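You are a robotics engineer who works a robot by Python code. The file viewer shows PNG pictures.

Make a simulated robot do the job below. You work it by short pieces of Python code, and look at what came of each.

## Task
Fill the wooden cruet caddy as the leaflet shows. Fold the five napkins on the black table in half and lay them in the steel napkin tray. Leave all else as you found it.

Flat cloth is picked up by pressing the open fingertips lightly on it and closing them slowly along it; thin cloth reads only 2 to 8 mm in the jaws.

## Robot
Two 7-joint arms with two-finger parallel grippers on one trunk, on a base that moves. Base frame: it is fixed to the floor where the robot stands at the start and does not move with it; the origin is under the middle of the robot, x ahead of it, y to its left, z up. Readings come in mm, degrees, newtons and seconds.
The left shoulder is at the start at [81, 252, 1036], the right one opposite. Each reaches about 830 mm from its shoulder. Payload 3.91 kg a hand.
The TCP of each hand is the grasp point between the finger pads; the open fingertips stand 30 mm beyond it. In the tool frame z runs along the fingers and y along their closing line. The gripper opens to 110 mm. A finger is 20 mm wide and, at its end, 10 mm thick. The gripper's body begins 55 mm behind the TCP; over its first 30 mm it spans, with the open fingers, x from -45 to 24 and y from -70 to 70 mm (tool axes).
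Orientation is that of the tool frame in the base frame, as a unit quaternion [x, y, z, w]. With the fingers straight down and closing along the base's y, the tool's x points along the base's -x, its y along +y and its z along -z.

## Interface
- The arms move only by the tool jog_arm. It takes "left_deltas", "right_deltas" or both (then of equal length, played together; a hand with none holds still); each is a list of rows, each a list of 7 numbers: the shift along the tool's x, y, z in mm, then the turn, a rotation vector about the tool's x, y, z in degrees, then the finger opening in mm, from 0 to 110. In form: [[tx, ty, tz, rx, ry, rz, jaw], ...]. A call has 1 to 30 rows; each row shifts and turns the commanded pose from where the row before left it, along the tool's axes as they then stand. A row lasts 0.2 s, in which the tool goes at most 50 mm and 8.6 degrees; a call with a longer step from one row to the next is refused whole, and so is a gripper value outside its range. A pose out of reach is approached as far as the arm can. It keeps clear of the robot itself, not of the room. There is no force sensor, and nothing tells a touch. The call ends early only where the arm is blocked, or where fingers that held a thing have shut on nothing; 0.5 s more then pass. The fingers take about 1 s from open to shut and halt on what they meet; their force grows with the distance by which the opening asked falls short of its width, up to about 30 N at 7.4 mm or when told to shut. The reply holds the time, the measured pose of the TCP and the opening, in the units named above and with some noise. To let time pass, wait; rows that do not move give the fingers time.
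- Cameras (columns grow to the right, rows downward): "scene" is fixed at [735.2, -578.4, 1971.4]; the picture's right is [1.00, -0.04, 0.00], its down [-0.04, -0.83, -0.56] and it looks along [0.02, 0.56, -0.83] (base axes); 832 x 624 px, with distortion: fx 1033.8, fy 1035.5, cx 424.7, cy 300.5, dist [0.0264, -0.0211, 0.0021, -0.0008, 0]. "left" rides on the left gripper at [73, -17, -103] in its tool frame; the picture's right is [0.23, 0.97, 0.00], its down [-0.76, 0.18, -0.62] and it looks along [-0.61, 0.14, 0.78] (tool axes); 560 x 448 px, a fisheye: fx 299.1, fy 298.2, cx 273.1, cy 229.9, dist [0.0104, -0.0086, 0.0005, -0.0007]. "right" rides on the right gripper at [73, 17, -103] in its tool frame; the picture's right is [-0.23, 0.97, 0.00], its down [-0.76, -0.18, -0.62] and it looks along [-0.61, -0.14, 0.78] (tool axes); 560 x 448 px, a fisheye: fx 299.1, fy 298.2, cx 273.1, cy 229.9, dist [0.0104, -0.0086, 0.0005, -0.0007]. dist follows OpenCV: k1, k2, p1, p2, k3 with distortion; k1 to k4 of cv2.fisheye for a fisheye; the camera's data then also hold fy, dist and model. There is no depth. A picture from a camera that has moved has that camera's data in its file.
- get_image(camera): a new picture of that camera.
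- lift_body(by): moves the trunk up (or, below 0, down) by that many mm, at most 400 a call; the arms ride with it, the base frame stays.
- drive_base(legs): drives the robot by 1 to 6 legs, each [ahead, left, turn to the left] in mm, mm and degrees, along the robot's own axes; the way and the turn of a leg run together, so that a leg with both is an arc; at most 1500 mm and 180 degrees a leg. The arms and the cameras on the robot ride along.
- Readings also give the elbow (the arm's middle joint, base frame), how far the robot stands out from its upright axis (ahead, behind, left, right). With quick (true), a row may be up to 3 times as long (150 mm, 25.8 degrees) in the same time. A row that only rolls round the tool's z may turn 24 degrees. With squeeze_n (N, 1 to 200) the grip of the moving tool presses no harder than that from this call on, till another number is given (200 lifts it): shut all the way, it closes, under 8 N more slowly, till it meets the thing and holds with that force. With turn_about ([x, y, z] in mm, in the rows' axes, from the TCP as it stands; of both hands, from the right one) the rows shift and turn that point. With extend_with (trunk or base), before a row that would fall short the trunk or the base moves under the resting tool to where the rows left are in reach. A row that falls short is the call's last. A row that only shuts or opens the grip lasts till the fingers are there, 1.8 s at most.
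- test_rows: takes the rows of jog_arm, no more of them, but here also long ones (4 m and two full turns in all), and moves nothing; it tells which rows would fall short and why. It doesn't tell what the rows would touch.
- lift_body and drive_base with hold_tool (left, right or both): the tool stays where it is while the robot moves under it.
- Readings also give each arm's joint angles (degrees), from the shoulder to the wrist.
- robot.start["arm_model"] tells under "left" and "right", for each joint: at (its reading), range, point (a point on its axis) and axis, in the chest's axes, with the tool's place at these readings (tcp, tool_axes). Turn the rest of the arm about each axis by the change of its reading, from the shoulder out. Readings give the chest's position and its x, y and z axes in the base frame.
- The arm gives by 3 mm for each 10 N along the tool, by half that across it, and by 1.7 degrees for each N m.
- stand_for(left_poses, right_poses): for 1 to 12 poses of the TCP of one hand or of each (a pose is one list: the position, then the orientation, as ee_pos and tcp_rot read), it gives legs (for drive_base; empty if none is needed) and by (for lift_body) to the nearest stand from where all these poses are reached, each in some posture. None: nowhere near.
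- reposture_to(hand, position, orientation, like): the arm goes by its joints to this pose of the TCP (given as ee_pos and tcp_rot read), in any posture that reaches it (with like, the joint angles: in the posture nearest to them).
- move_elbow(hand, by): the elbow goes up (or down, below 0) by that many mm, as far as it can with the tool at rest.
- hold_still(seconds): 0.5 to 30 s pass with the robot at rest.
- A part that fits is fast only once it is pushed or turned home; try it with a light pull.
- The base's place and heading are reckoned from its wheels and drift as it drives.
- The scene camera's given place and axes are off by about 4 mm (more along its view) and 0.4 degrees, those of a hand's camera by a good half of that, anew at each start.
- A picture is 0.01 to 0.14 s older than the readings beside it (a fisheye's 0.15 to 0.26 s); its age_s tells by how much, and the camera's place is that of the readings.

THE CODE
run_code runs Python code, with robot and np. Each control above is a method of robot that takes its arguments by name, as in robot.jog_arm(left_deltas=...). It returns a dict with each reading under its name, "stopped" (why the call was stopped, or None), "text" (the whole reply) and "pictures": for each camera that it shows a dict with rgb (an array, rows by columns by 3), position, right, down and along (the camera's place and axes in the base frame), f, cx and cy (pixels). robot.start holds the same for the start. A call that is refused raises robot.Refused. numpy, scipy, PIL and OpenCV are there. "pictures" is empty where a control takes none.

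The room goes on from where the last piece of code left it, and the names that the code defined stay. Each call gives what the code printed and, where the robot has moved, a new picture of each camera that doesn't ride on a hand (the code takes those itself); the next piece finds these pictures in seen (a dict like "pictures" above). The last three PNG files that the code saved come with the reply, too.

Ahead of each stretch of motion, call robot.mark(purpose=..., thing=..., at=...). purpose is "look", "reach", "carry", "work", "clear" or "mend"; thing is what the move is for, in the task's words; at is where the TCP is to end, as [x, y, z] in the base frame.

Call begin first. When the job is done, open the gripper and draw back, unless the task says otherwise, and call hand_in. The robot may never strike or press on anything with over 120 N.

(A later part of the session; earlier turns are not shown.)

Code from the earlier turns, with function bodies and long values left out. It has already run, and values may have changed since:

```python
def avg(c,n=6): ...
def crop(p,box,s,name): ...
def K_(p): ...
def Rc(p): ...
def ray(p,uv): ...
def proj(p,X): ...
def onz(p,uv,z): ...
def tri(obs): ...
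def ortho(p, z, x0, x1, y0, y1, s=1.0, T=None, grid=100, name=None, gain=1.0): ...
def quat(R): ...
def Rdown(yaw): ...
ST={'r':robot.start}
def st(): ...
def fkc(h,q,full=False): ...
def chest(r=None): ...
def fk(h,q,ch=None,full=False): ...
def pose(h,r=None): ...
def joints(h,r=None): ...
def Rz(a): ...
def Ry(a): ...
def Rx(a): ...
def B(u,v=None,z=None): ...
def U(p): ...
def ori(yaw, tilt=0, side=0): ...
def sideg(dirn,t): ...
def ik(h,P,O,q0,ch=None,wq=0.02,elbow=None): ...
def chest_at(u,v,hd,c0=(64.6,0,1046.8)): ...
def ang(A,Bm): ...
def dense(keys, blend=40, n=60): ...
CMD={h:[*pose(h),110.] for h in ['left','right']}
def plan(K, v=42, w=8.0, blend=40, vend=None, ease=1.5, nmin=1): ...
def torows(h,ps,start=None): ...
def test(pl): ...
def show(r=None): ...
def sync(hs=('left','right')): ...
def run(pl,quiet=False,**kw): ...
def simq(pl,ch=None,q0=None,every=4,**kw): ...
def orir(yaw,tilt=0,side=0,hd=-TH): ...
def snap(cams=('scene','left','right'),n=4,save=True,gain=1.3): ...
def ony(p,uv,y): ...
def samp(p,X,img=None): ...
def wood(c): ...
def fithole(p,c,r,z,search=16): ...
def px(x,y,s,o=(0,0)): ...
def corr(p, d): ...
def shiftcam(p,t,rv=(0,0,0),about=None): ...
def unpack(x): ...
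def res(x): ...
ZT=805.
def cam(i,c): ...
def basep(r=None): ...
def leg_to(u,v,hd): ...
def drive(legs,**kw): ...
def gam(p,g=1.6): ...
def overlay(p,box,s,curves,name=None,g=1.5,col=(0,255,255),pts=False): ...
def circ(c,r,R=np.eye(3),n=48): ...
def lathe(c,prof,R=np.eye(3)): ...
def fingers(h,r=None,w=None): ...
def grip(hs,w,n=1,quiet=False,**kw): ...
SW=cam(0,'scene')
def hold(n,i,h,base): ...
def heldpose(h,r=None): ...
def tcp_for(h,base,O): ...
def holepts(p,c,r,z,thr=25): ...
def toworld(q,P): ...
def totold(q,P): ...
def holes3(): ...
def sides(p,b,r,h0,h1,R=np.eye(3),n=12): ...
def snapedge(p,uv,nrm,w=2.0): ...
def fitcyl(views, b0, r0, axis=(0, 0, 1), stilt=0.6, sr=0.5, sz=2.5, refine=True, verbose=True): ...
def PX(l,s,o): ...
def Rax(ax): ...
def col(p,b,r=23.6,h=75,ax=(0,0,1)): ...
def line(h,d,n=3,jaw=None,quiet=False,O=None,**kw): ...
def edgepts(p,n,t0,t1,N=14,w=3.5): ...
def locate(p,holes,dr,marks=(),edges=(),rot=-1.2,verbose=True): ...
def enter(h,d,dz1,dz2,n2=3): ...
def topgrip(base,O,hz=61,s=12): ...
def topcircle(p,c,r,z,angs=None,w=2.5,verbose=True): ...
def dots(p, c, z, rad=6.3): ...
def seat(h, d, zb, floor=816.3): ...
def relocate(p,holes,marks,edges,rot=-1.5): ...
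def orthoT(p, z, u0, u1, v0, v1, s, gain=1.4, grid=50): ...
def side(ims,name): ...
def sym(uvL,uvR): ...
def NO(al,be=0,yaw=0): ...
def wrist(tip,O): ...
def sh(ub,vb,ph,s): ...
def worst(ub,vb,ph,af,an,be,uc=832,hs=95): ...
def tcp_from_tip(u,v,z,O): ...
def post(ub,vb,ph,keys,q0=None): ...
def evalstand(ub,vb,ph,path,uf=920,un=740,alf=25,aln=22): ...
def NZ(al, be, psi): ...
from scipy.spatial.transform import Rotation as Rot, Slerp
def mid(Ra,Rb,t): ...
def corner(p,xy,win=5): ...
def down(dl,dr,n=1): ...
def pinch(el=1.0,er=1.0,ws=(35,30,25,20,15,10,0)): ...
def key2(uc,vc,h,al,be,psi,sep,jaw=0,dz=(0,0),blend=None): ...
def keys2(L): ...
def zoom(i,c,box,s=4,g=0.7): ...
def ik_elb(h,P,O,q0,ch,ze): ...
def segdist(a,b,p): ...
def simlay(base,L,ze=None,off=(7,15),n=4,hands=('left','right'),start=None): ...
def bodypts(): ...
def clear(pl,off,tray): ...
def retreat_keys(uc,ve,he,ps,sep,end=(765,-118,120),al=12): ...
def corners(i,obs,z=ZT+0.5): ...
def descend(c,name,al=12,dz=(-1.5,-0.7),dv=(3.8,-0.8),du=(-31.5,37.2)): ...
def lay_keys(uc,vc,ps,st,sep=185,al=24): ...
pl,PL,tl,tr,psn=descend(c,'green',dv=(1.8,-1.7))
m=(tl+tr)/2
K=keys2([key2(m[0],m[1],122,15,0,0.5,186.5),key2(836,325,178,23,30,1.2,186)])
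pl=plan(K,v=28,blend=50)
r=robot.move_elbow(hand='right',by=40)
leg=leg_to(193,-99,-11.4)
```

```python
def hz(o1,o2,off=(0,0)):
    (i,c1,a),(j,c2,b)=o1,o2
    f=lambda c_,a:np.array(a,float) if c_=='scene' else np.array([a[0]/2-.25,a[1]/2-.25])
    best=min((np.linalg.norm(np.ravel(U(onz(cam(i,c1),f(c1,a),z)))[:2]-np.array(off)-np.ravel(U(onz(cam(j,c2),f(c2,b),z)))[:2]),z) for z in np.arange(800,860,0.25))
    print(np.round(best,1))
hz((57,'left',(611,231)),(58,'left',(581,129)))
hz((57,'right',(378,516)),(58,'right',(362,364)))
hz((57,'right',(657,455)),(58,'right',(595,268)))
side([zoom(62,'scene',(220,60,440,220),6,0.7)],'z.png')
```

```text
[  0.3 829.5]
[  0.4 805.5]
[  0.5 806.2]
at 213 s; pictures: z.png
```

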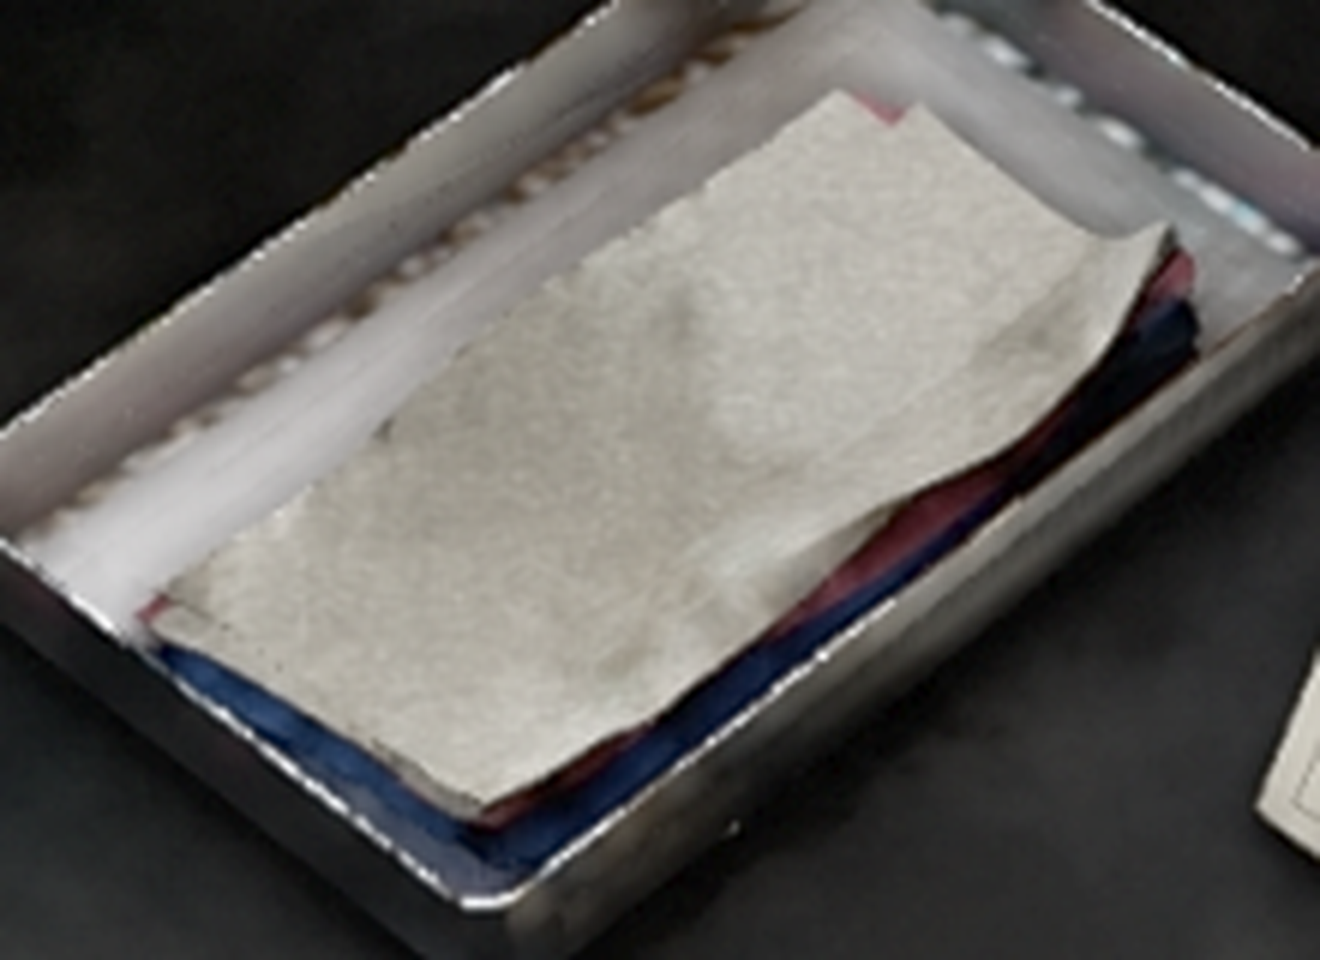

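```python
def zscene(px_,uv):
    return min((round(float(np.linalg.norm(np.ravel(U(onz(SW,np.array(px_,float),z)))[:2]-np.array(uv))),1),z) for z in np.arange(795,870,0.5))
def t2w(u,v,c=(851.5,-56.5),a=1.4):
    d=np.array([u-c[0],v-c[1]]); a=np.radians(-a)
    return np.array([839,-85.5])+np.array([[np.cos(a),-np.sin(a)],[np.sin(a),np.cos(a)]])@d
Z=lambda x,y:(220+x/6-0.42,60+y/6-0.42)
print('white far fold',zscene(Z(1170,225),t2w(971,-119)))
print('white near fold',zscene(Z(485,805),t2w(722,-123)))
print('white far upper corner',zscene(Z(918,103),t2w(972,-18)))
print('white far lower corner',zscene(Z(840,90),t2w(963,2)))
print('white near corner',zscene(Z(150,628),t2w(713,-10)))
for n,(x,y) in {'rim NR':(490,905)}.items(): print(U(onz(SW,np.array(Z(x,y)),841)))
```

```text
white far fold (5.0, np.float64(838.0))
white near fold (1.7, np.float64(825.5))
white far upper corner (0.1, np.float64(812.5))
white far lower corner (0.5, np.float64(810.0))
white near corner (0.3, np.float64(808.0))
[[ 681.2 -183.1  841. ]]
at 213 s; pictures: none, as the robot has not moved
```

```python
def lay_keys2(uc,vc,ps,he,sh_,v0=91,sep=185,al=24):
    return [key2(uc,vc+v0,119,al,31,ps,sep,blend=14),key2(uc,vc+48,106,al,31,ps,sep,blend=25),key2(uc,vc+14+sh_*0.6,84,al,29,ps,sep,blend=25),key2(uc,vc-15+sh_,63,al,27,ps,sep,blend=25),
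            key2(uc,vc-40+sh_,he+15,al,24,ps,sep,blend=15),key2(uc,vc-55+sh_,he,al,22,ps,sep)]
uc,vc,ps,he,shf=845,-53,1.4,30,12
L=lay_keys2(uc,vc,ps,he,shf)
pl=plan(keys2(L),v=20,blend=25)
for P,R,j in pl['left']: print(np.round(U(P+R[:,2]*30)-[0,0,ZT]),end=' ')
print()
ok=test(pl); clear(pl,(13,32),(690,1014,-153,48))
if ok:
    robot.mark(purpose='carry',thing='green napkin',at=[float(x) for x in L[-1]['left'][0]])
    run(pl); snap()
    side([orthoT(cam(-1,'left'),814,660,1020,-190,60,2.2,gain=2),orthoT(cam(-1,'right'),814,660,1020,-190,60,2.2,gain=2)],'o.png')
```

```text
[931.  24. 172.] [933.  29. 156.] [935.  34. 138.] [937.  35. 120.] [937.  18. 112.] [937.   1. 106.] [937. -16.  95.] [937. -31.  83.] [937. -45.  70.] [937. -61.  58.] [937. -76.  46.] [937. -89.  34.] [937. -94.  30.] 
13 rows: every row is in reach
left leaflet 38 rim 30 lowest body 861
right leaflet 141 rim 30 lowest body 861
left uvz [ 924.8 -103.2  860.8] err [-0.8  1.1  0.4] 0.31 w 1.8 q [ 127.    6. -101.   51. -113.   89.   54.] elb [ 652.   66. 1048.]
right uvz [ 740.3 -109.7  861. ] err [-0.3 -0.9  0.6] 0.39 w 1.8 q [ 148.    3. -121.   94.  -88.   34.   86.] elb [ 529. -420. 1157.]
t 217.7 base uv [ 192.6 -103.2] -11.6 chest [264.9, 97.1, 1045.9] out [770.0, 320.0, 330.0, 320.0] stopped None
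snap 64
at 218 s; pictures: scene, left.png, right.png, o.png
```

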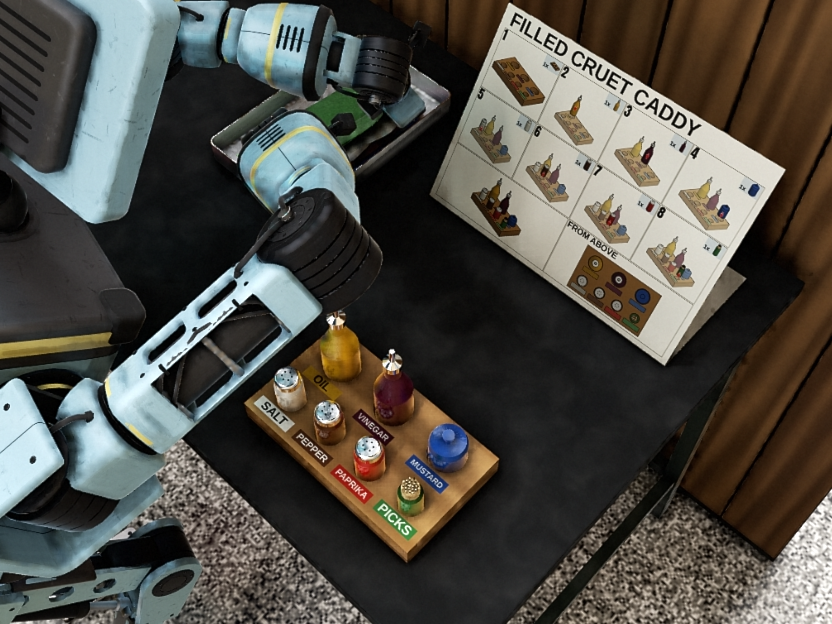

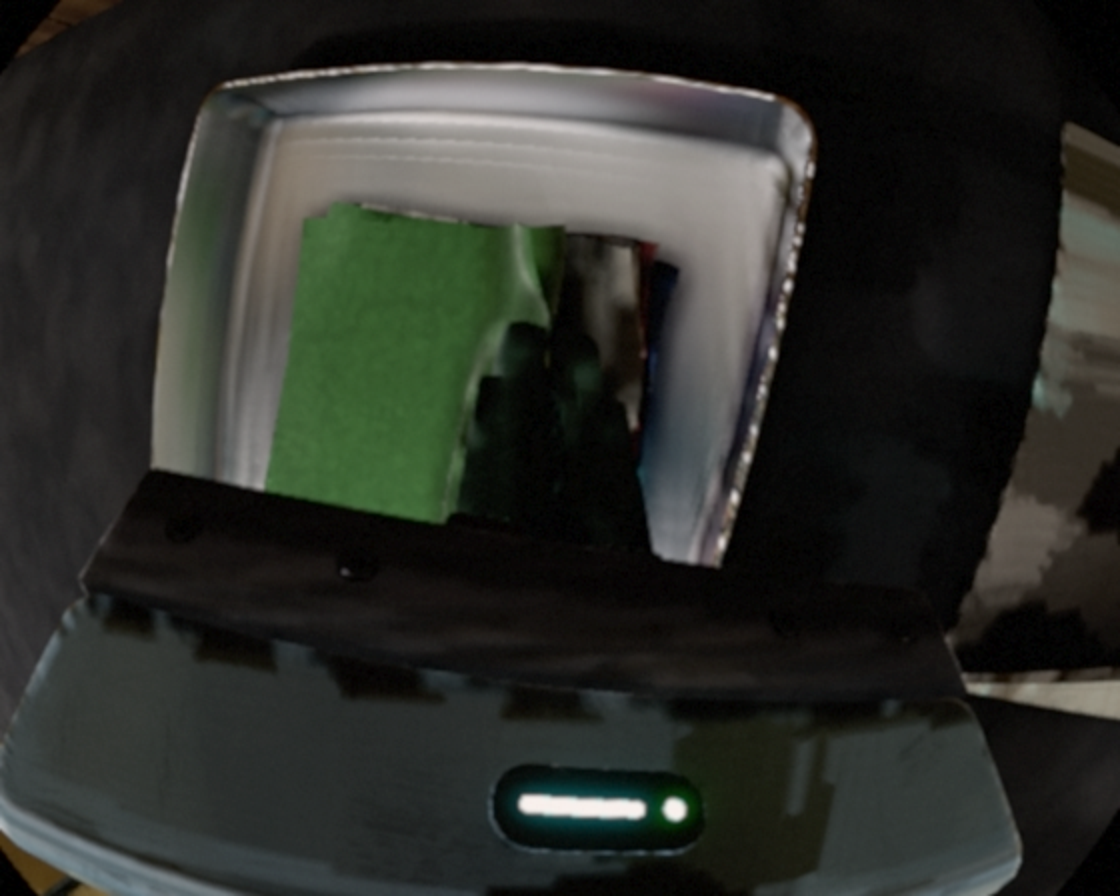

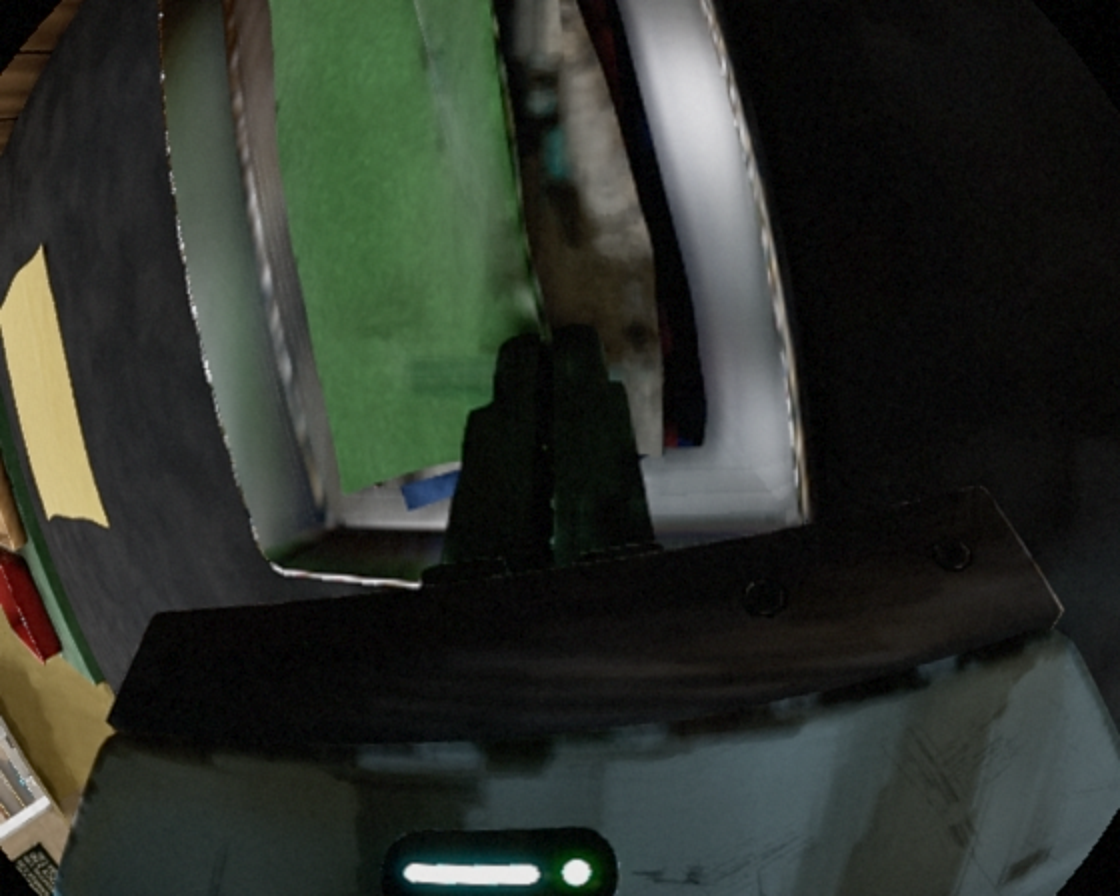

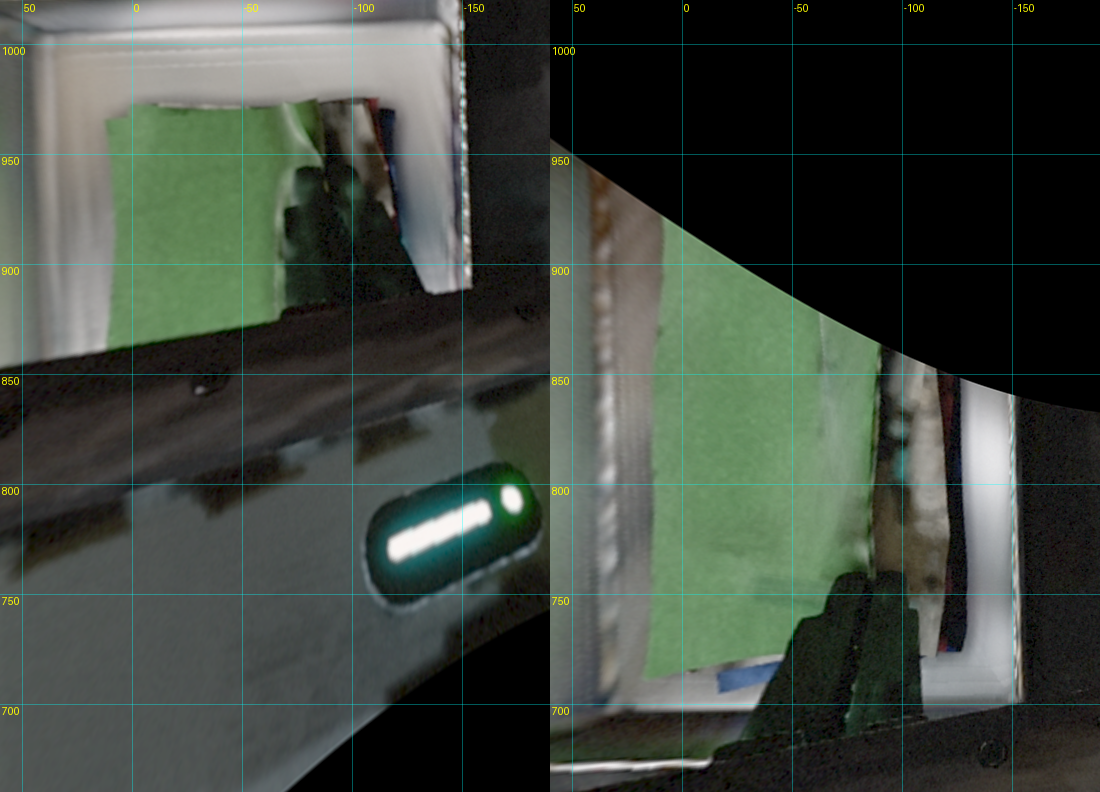

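```python
ve=vc-55+shf
Lr=retreat_keys(uc,ve,he,ps,185,end=(808,-80,120))
Lr[1]=key2(uc-22,ve+3,he+62,18,9,ps*0.5,185,jaw=32,blend=30)
Lr[2]=key2(808,-80,120,12,0,0.8,188,jaw=40)
robot.mark(purpose='clear',thing='green napkin',at=[float(x) for x in Lr[-1]['left'][0]])
grip(['left','right'],17,quiet=True)
pl=plan(keys2(Lr),v=30,blend=25)
clear(pl,(13,32),(690,1014,-153,48))
run(pl); snap()
side([orthoT(cam(-1,'left'),816,660,1020,-190,60,2.2,gain=1.6),orthoT(cam(-1,'right'),816,660,1020,-190,60,2.2,gain=1.6)],'o.png')
```

```text
left leaflet 39 rim 28 lowest body 870
right leaflet 146 rim 23 lowest body 870
left uvz [895.2 -78.2 954.9] err [-0.6  0.6  0.6] 0.33 w 41.0 q [132.  20. -86.  62. -96.  93.  53.] elb [ 653.  147. 1084.]
right uvz [706.8 -82.  954.6] err [-1.  -0.6  0.3] 0.24 w 41.0 q [ 154.   -9. -108.   77.  -66.   72.   67.] elb [ 516. -347. 1191.]
t 220.1 base uv [ 192.6 -103.2] -11.6 chest [264.9, 97.3, 1044.9] out [750.0, 320.0, 410.0, 320.0] stopped None
snap 65
at 220 s; pictures: scene, left.png, right.png, o.png
```

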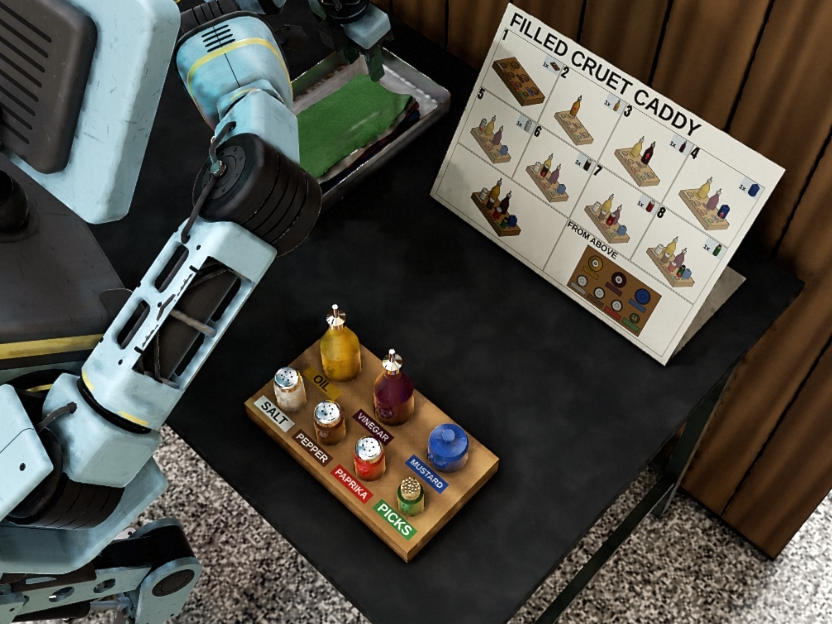

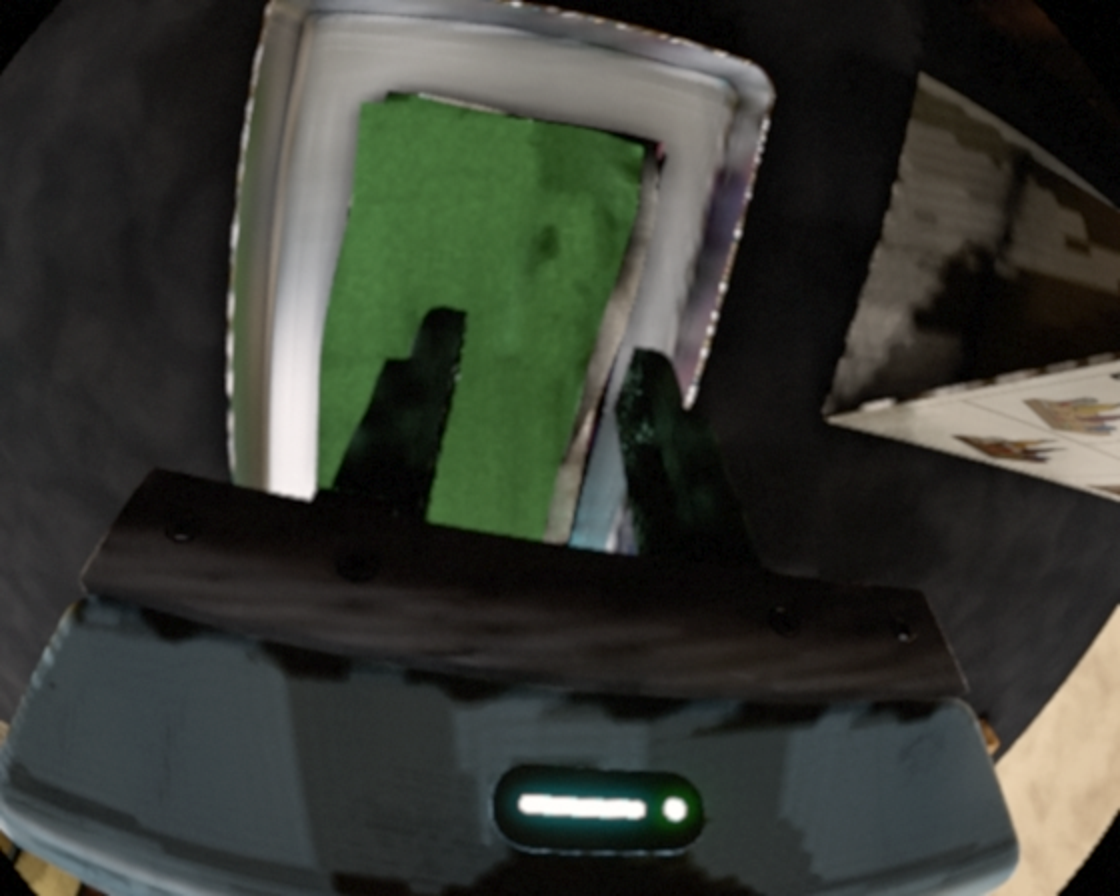

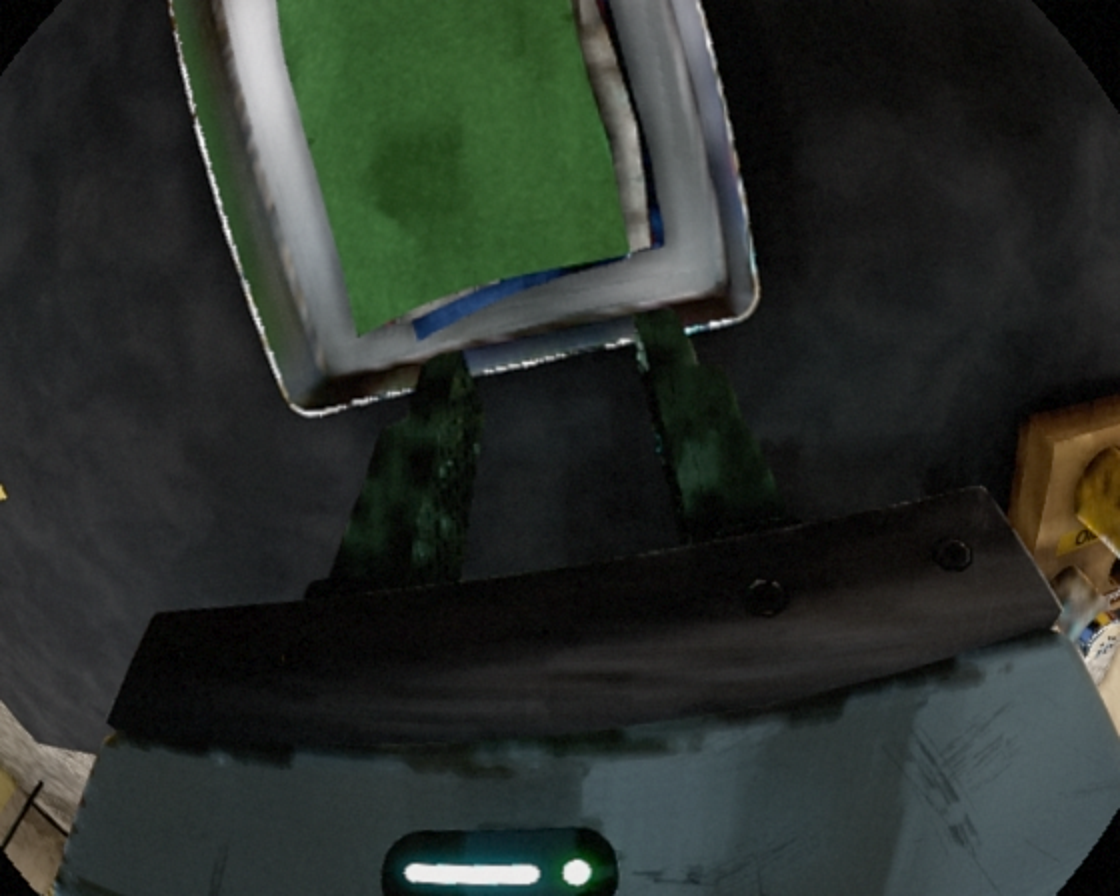

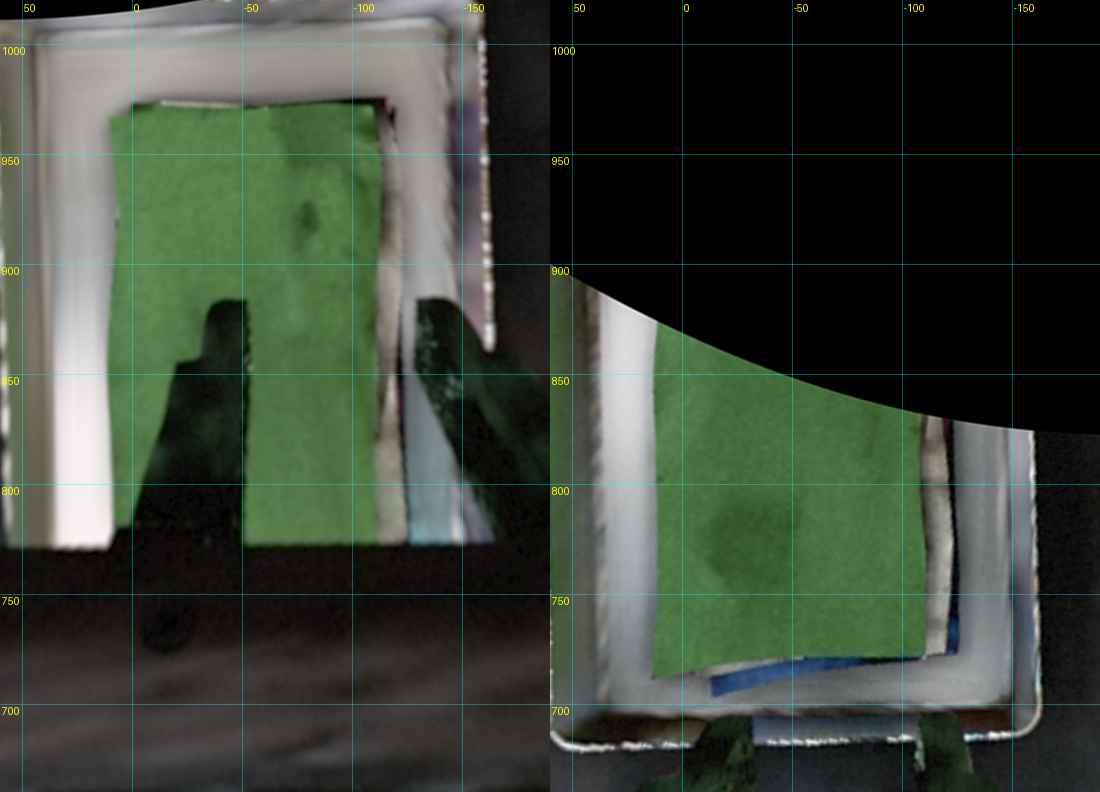

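```python
corners(62,{'right':[(397,438),(696,425)]}); corners(63,{'right':[(240,449),(359,441)]})
leg=leg_to(183,460,-11.5); print(leg)
robot.mark(purpose='reach',thing='yellow napkin',at=[float(x) for x in B(900,490,835)])
drive([leg])
snap()
```

```text
right [674.1 617.4 805.5] [676.8 364.2 805.5] mid [675.4 490.8 805.5] len 253.2 psi 0.61
right [670.5 621.7 805.5] [674.2 364.6 805.5] mid [672.3 493.1 805.5] len 257.2 psi 0.81
[-122.2, 549.9, 0.1]
left uvz [888.9 443.6 955.1] err [0. 0. 0.] 0.0 w 41.0 q [132.  20. -86.  62. -96.  93.  53.] elb [ 647.  668. 1084.]
right uvz [700.5 439.9 954.7] err [0. 0. 0.] 0.0 w 41.0 q [ 154.   -9. -108.   77.  -66.   72.   67.] elb [ 510.  174. 1191.]
t 229.1 base uv [186.2 414.9] -11.5 chest [-106.5, 462.6, 1044.9] out [750.0, 320.0, 410.0, 320.0] stopped stopped in leg 1: the robot was blocked (the scanner: something stands in the base's way); the commanded pose is now the measured one
snap 66
at 229 s; pictures: scene, left.png, right.png
```

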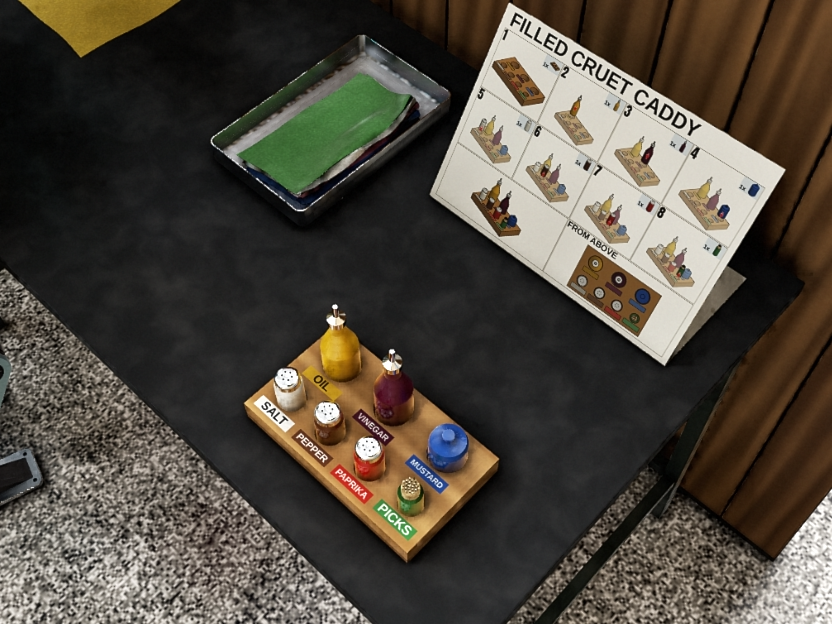

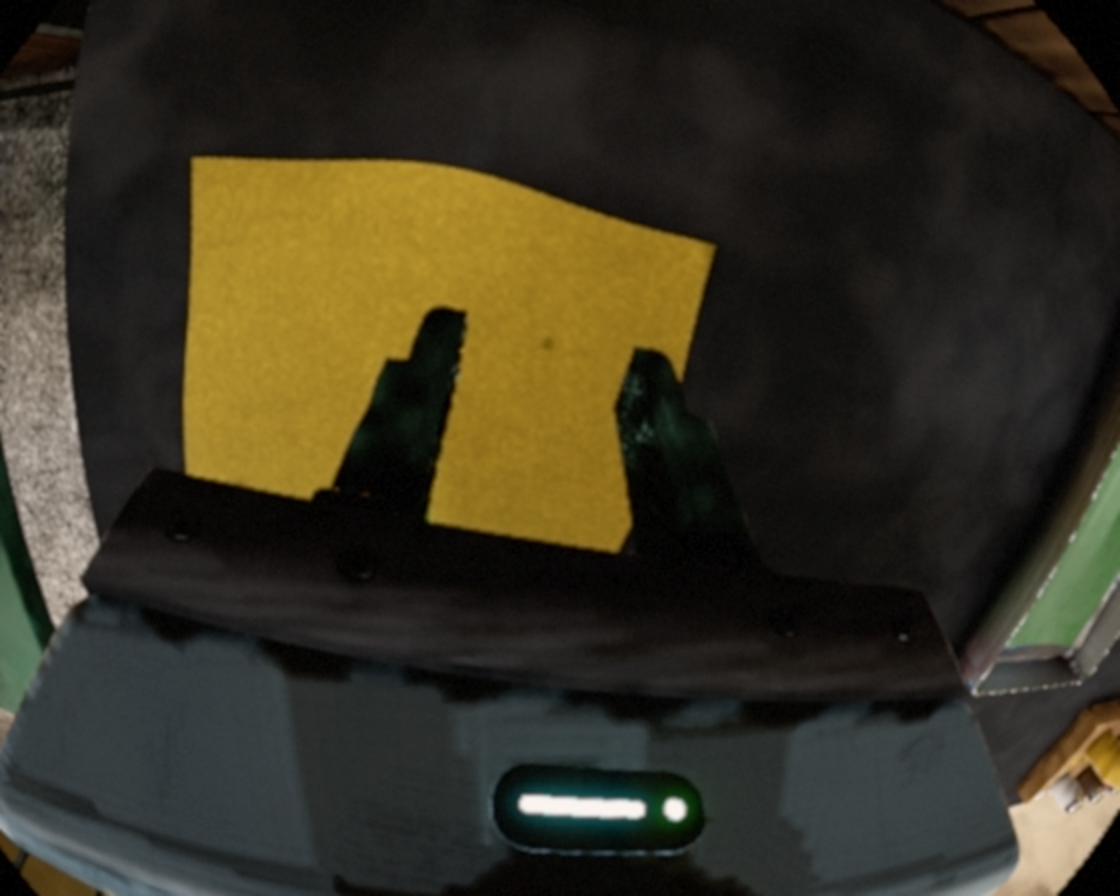

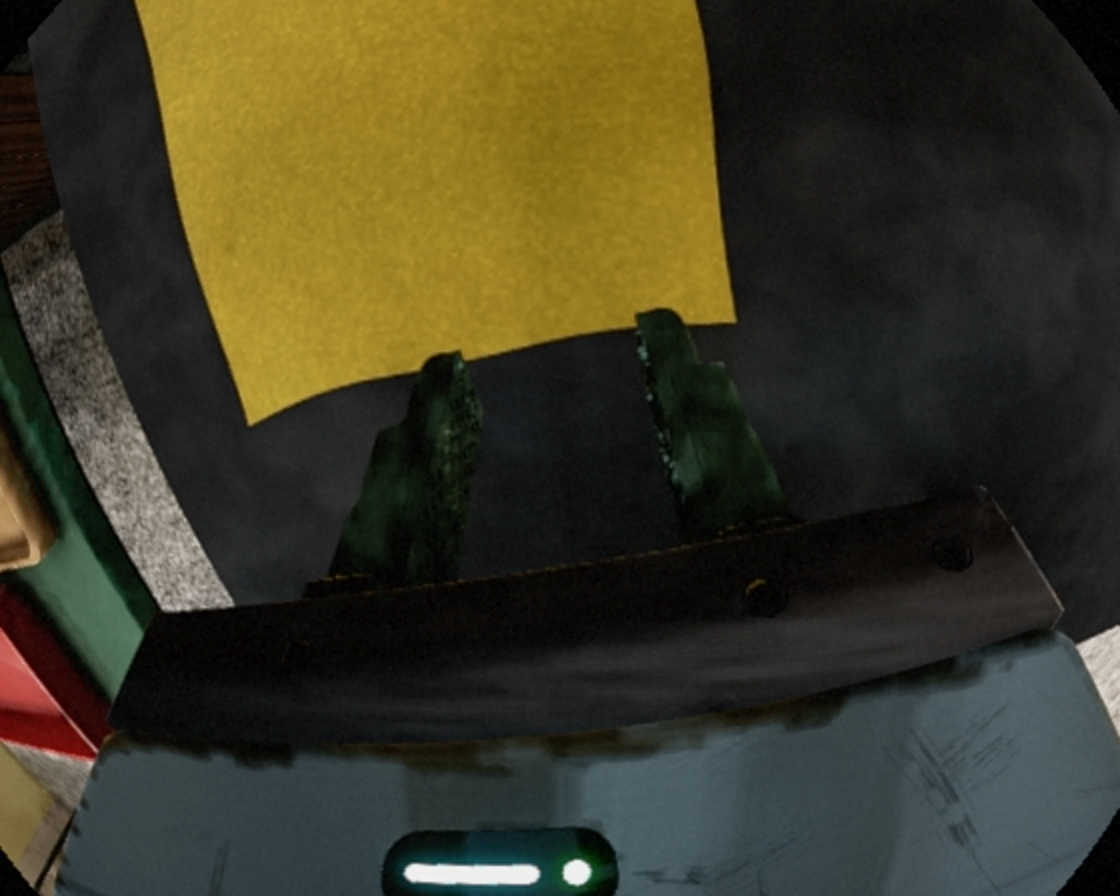

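```python
show()
print(ST['r']['text'][:900])
c=corners(66,{'left':[(192,157),(716,245)],'right':[(249,427),(736,322)]})
pl,PL,tl,tr,psn=descend(c,'yellow',dv=(1.8,-1.7))
print(test(pl))
base=(186.2,414.9,-11.5)
for al in (12,18,24):
    O=NZ(al,0,psn)
    print('lean',al)
    simlay(base,[{'left':(tcp_from_tip(*tl,ZT,O),O),'right':(tcp_from_tip(*tr,ZT,O),O)}],n=8)
```

```text
left uvz [888.9 443.6 955.1] err [0. 0. 0.] 0.0 w 41.0 q [132.  20. -86.  62. -96.  93.  53.] elb [ 647.  668. 1084.]
right uvz [700.5 439.9 954.7] err [0. 0. 0.] 0.0 w 41.0 q [ 154.   -9. -108.   77.  -66.   72.   67.] elb [ 510.  174. 1191.]
t 229.1 base uv [186.2 414.9] -11.5 chest [-106.5, 462.6, 1044.9] out [750.0, 320.0, 410.0, 320.0] stopped stopped in leg 1: the robot was blocked (the scanner: something stands in the base's way); the commanded pose is now the measured one
clock: 229.1
left_ee_pos: [318.2, 941.1, 955.1]
left_tcp_rot: [0.917, 0.384, 0.096, -0.043]
left_width: 41.0
left_joint angles: [132.5, 20.1, -85.6, 61.7, -96.3, 93.4, 53.3]
left_elbow: [-11.8, 930.1, 1083.9]
right_ee_pos: [187.1, 805.7, 954.7]
right_tcp_rot: [0.916, 0.386, 0.096, -0.042]
right_width: 41.0
right_joint angles: [154.5, -8.8, -108.3, 76.7, -65.6, 72.2, 67.0]
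right_elbow: [239.2, 482.8, 1191.0]
trunk travel left (down, up): [-295.0, 220.0]
robot x, y, heading: [-160.2, 425.6, 33.3]
stands out: [750.0, 320.0, 410.0, 320.0]
chest position: [-106.5, 462.6, 1044.9]
chest axes: [[0.694, 0.4555, -0.5576], [-0.5487, 0.836, 0.0], [0.4662, 0.306, 0.8301]]
stopped in leg 1: the robot was blocked (the scanner: something stands in the base's way); the commanded pose is now the measured one
left [928.7 616.2 805.5] [932.1 367.  805.5] mid [930.4 491.6 805.5] len 249.2 psi 0.78
right [672.4 618.  805.5] [676.2 368.1 805.5] mid [674.3 493.  805.5] len 249.9 psi 0.86
tips [898.9 492.9] [711.5 491.8] psi 0.82
8 rows: right hand would fall short: row 6 (row 6: the arm would meet the robot's body; short by 11.0 mm and 0.0 degrees; the last pose is in reach with the trunk moved by 50.0 mm; with extend_with the robot looks for a place from which the rows are in reach)
False
lean 12
left q [ 122.   29.  -89.   70. -101.   82.   54.] e 0.0 wd 559 elb [ 642.  717. 1025.] axis-to-spout 932
right q [ 143.  -21. -116.   68.  -72.   64.   71.] e 0.0 wd 564 elb [ 528.  233. 1120.] axis-to-spout 616
lean 18
left q [ 122.   32.  -90.   77. -107.   79.   60.] e 0.0 wd 538 elb [ 638.  733. 1025.] axis-to-spout 924
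right q [ 146.  -20. -118.   74.  -77.   59.   79.] e 0.0 wd 546 elb [ 524.  233. 1135.] axis-to-spout 618
lean 24
left q [ 122.   34.  -92.   83. -113.   76.   65.] e 0.0 wd 518 elb [ 635.  745. 1024.] axis-to-spout 917
right q [ 149.  -21. -120.   80.  -83.   55.   88.] e 0.0 wd 530 elb [ 518.  237. 1148.] axis-to-spout 621
at 229 s; pictures: scene
```

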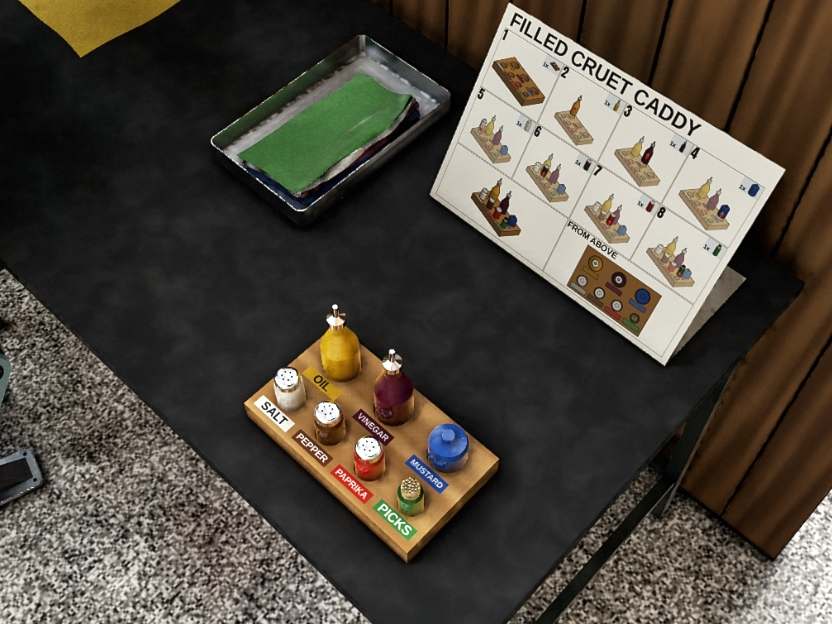

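```python
O=NZ(12,0,psn)
def q4(O): return [float(x) for x in Rot.from_matrix(O).as_quat()]
PLp=tcp_from_tip(*tl,ZT-1.5,O); PRp=tcp_from_tip(*tr,ZT-0.7,O)
r=robot.stand_for(left_poses=[[*map(float,PLp),*q4(O)]],right_poses=[[*map(float,PRp),*q4(O)]]); print(r['text'] if isinstance(r,dict) else r)
def j2(base,tr_,al=12):
    O=NZ(al,0,psn); ch=chest_at(*base); out=[]
    for h,t in (('left',tl),('right',tr_)):
        q=joints(h); P0,O0=fk(h,q,ch); P1=tcp_from_tip(*t,ZT,O)
        for s in np.linspace(0,1,7)[1:]: q,e=ik(h,P0+(P1-P0)*s,mid(O0,O,s),q,ch)
        out+= [q[1],np.linalg.norm(P1-O[:,2]*190-fk(h,q,ch,True)[2][1])]
    return np.round(out,1)
for dv in (-10,-15,-20,-25,-30):
    K={'left':[(PLp+[0,0,22],O,40,10),(PLp,O,40)],'right':[(tcp_from_tip(tr[0],tr[1]+dv,ZT+21,O),O,40,10),(tcp_from_tip(tr[0],tr[1]+dv,ZT-1,O),O,40)]}
    print(dv,j2(base,(tr[0],tr[1]+dv)),end=' '); test(plan(K,v=24,blend=10))
for ph in (-6,-2,2,6):
    for ub in (170,186,200):
        a=np.radians(ph); vb=658-(287+(420-ub)*np.sin(a))/np.cos(a)
        print(ph,ub,round(vb),j2((ub,vb,ph),tr))
```

```text
legs: [[150.0, -75.0, 0.0], [0.0, 0.0, 15.0]]
by: 100.0
-10 [ 29.1 558.8 -19.  558.1] 8 rows: every row is in reach
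-15 [ 29.1 558.8 -18.1 555.1] 8 rows: every row is in reach
-20 [ 29.1 558.8 -17.3 552.2] 8 rows: every row is in reach
-25 [ 29.1 558.8 -16.5 549.4] 8 rows: every row is in reach
-30 [ 29.1 558.8 -15.7 546.5] 8 rows: every row is in reach
-6 170 396 [ 18.4 594.4 -17.5 566.4]
-6 186 394 [ 21.5 578.5 -17.1 555.1]
-6 200 393 [ 23.9 564.5 -16.9 545.4]
-2 170 380 [ 12.1 608.9 -14.9 560.1]
-2 186 379 [ 15.6 593.2 -14.5 548.5]
-2 200 379 [ 18.2 579.4 -14.3 538.5]
2 170 362 [  5.1 623.6 -12.5 554.9]
2 186 363 [  9.4 608.  -12.1 542.9]
2 200 363 [ 12.4 594.4 -11.9 532.6]
6 170 343 [ -4.4 638.5 -10.3 550.9]
6 186 345 [  2.5 623.   -9.9 538.5]
6 200 346 [  6.2 609.5  -9.7 527.9]
at 229 s; pictures: scene
```

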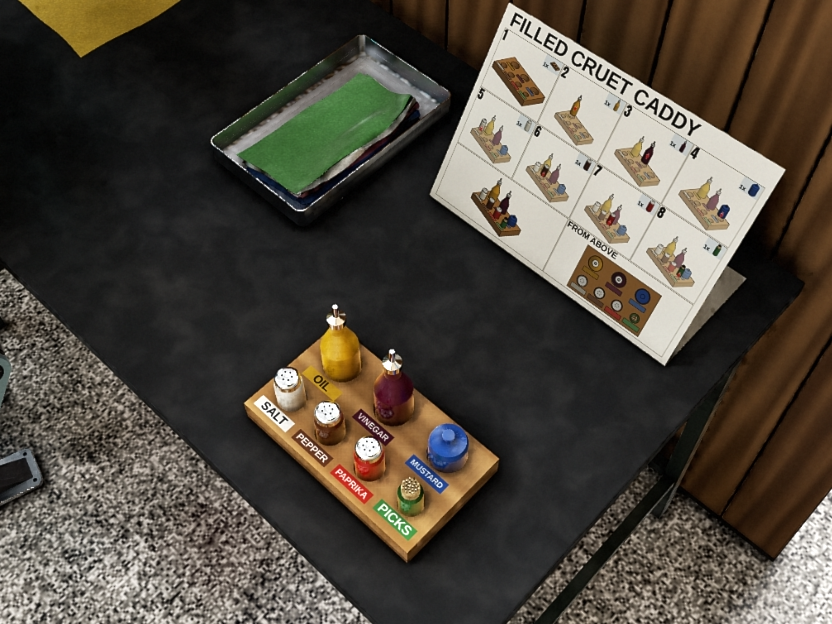

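```python
leg=leg_to(187,383,-3); print(leg)
robot.mark(purpose='reach',thing='yellow napkin',at=[float(x) for x in PLp])
drive([leg])
snap()
```

```text
[4.8, -31.6, 8.5]
left uvz [877.8 517.1 954.9] err [0. 0. 0.] 0.0 w 41.0 q [132.  20. -86.  62. -96.  93.  53.] elb [ 604.  702. 1084.]
right uvz [692.2 484.9 954.6] err [0. 0. 0.] 0.0 w 41.0 q [ 154.   -9. -108.   77.  -66.   72.   67.] elb [ 544.  194. 1191.]
t 230.5 base uv [187.4 386.6] -2.9 chest [-89.4, 448.2, 1044.8] out [750.0, 320.0, 410.0, 320.0] stopped None
snap 67
at 230 s; pictures: scene, left.png, right.png
```

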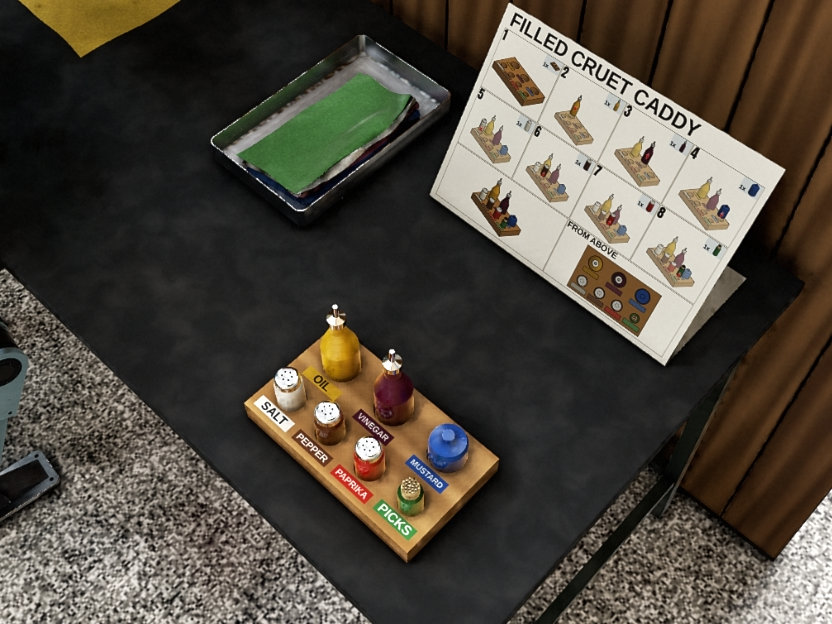

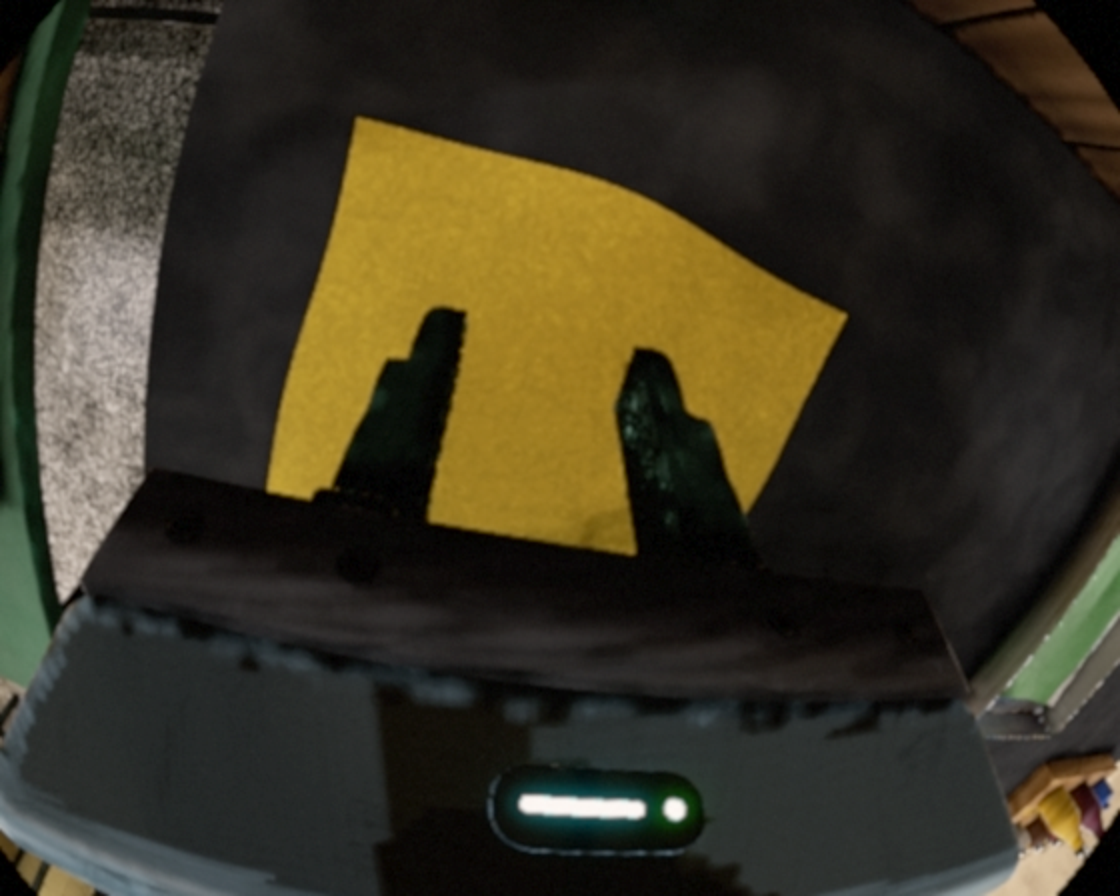

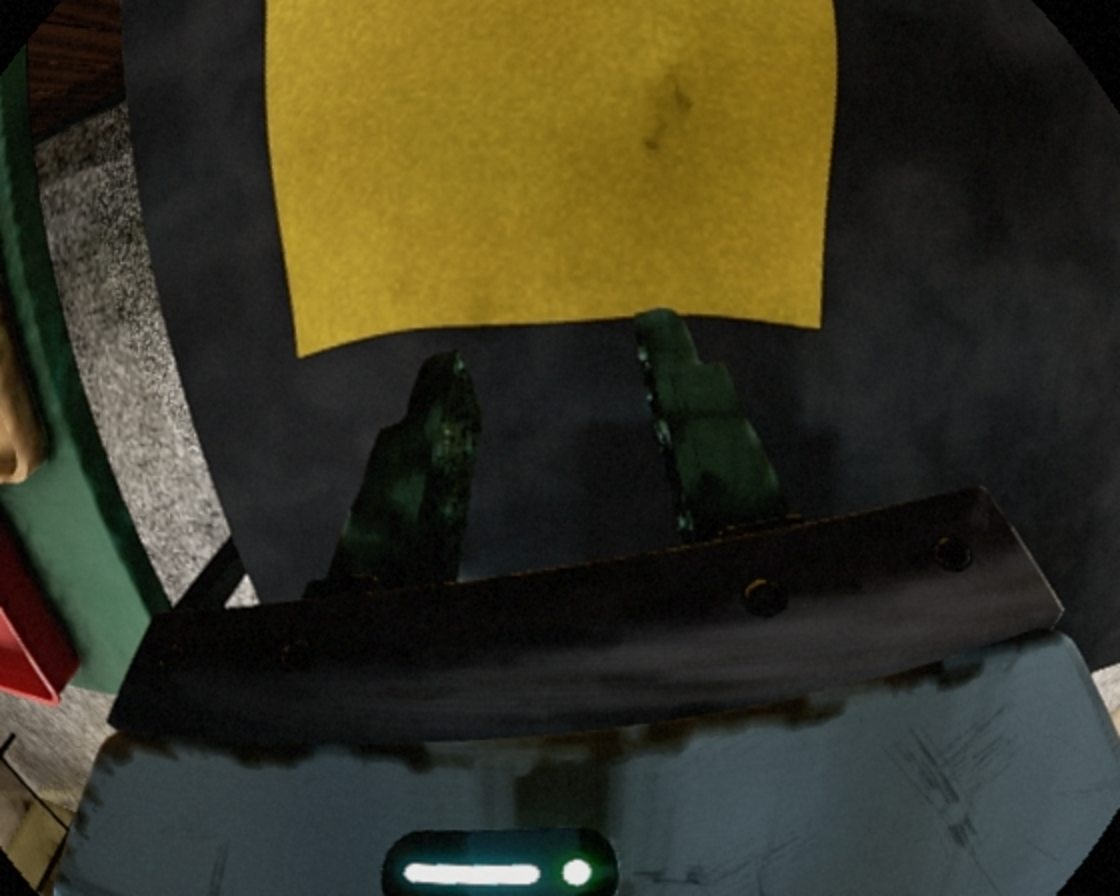

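```python
c=corners(67,{'left':[(356,116),(848,315)],'right':[(299,358),(821,328)]})
pl,PL,tl,tr,psn=descend(c,'yellow',dv=(1.8,-1.7))
if test(pl):
    robot.mark(purpose='reach',thing='yellow napkin',at=[float(x) for x in PL])
    run(pl); snap()
```

```text
left [928.2 618.5 805.5] [933.3 366.7 805.5] mid [930.7 492.6 805.5] len 251.9 psi 1.17
right [672.2 618.1 805.5] [676.6 369.  805.5] mid [674.4 493.5 805.5] len 249.1 psi 1.01
tips [899.2 493.8] [711.6 492.5] psi 1.09
7 rows: every row is in reach
left uvz [892.4 493.8 834.6] err [-0.6  0.1  1.8] 0.09 w 38.5 q [ 122.   17.  -88.   58. -101.   81.   46.] elb [ 611.  684. 1022.]
right uvz [705.4 493.5 836.2] err [0.  1.1 2.6] 0.38 w 38.2 q [ 131.  -10. -101.   74.  -92.   78.   81.] elb [ 581.  199. 1069.]
t 233.1 base uv [187.4 386.5] -2.9 chest [-89.9, 447.7, 1044.3] out [770.0, 320.0, 390.0, 320.0] stopped None
snap 68
at 233 s; pictures: scene, left.png, right.png
```

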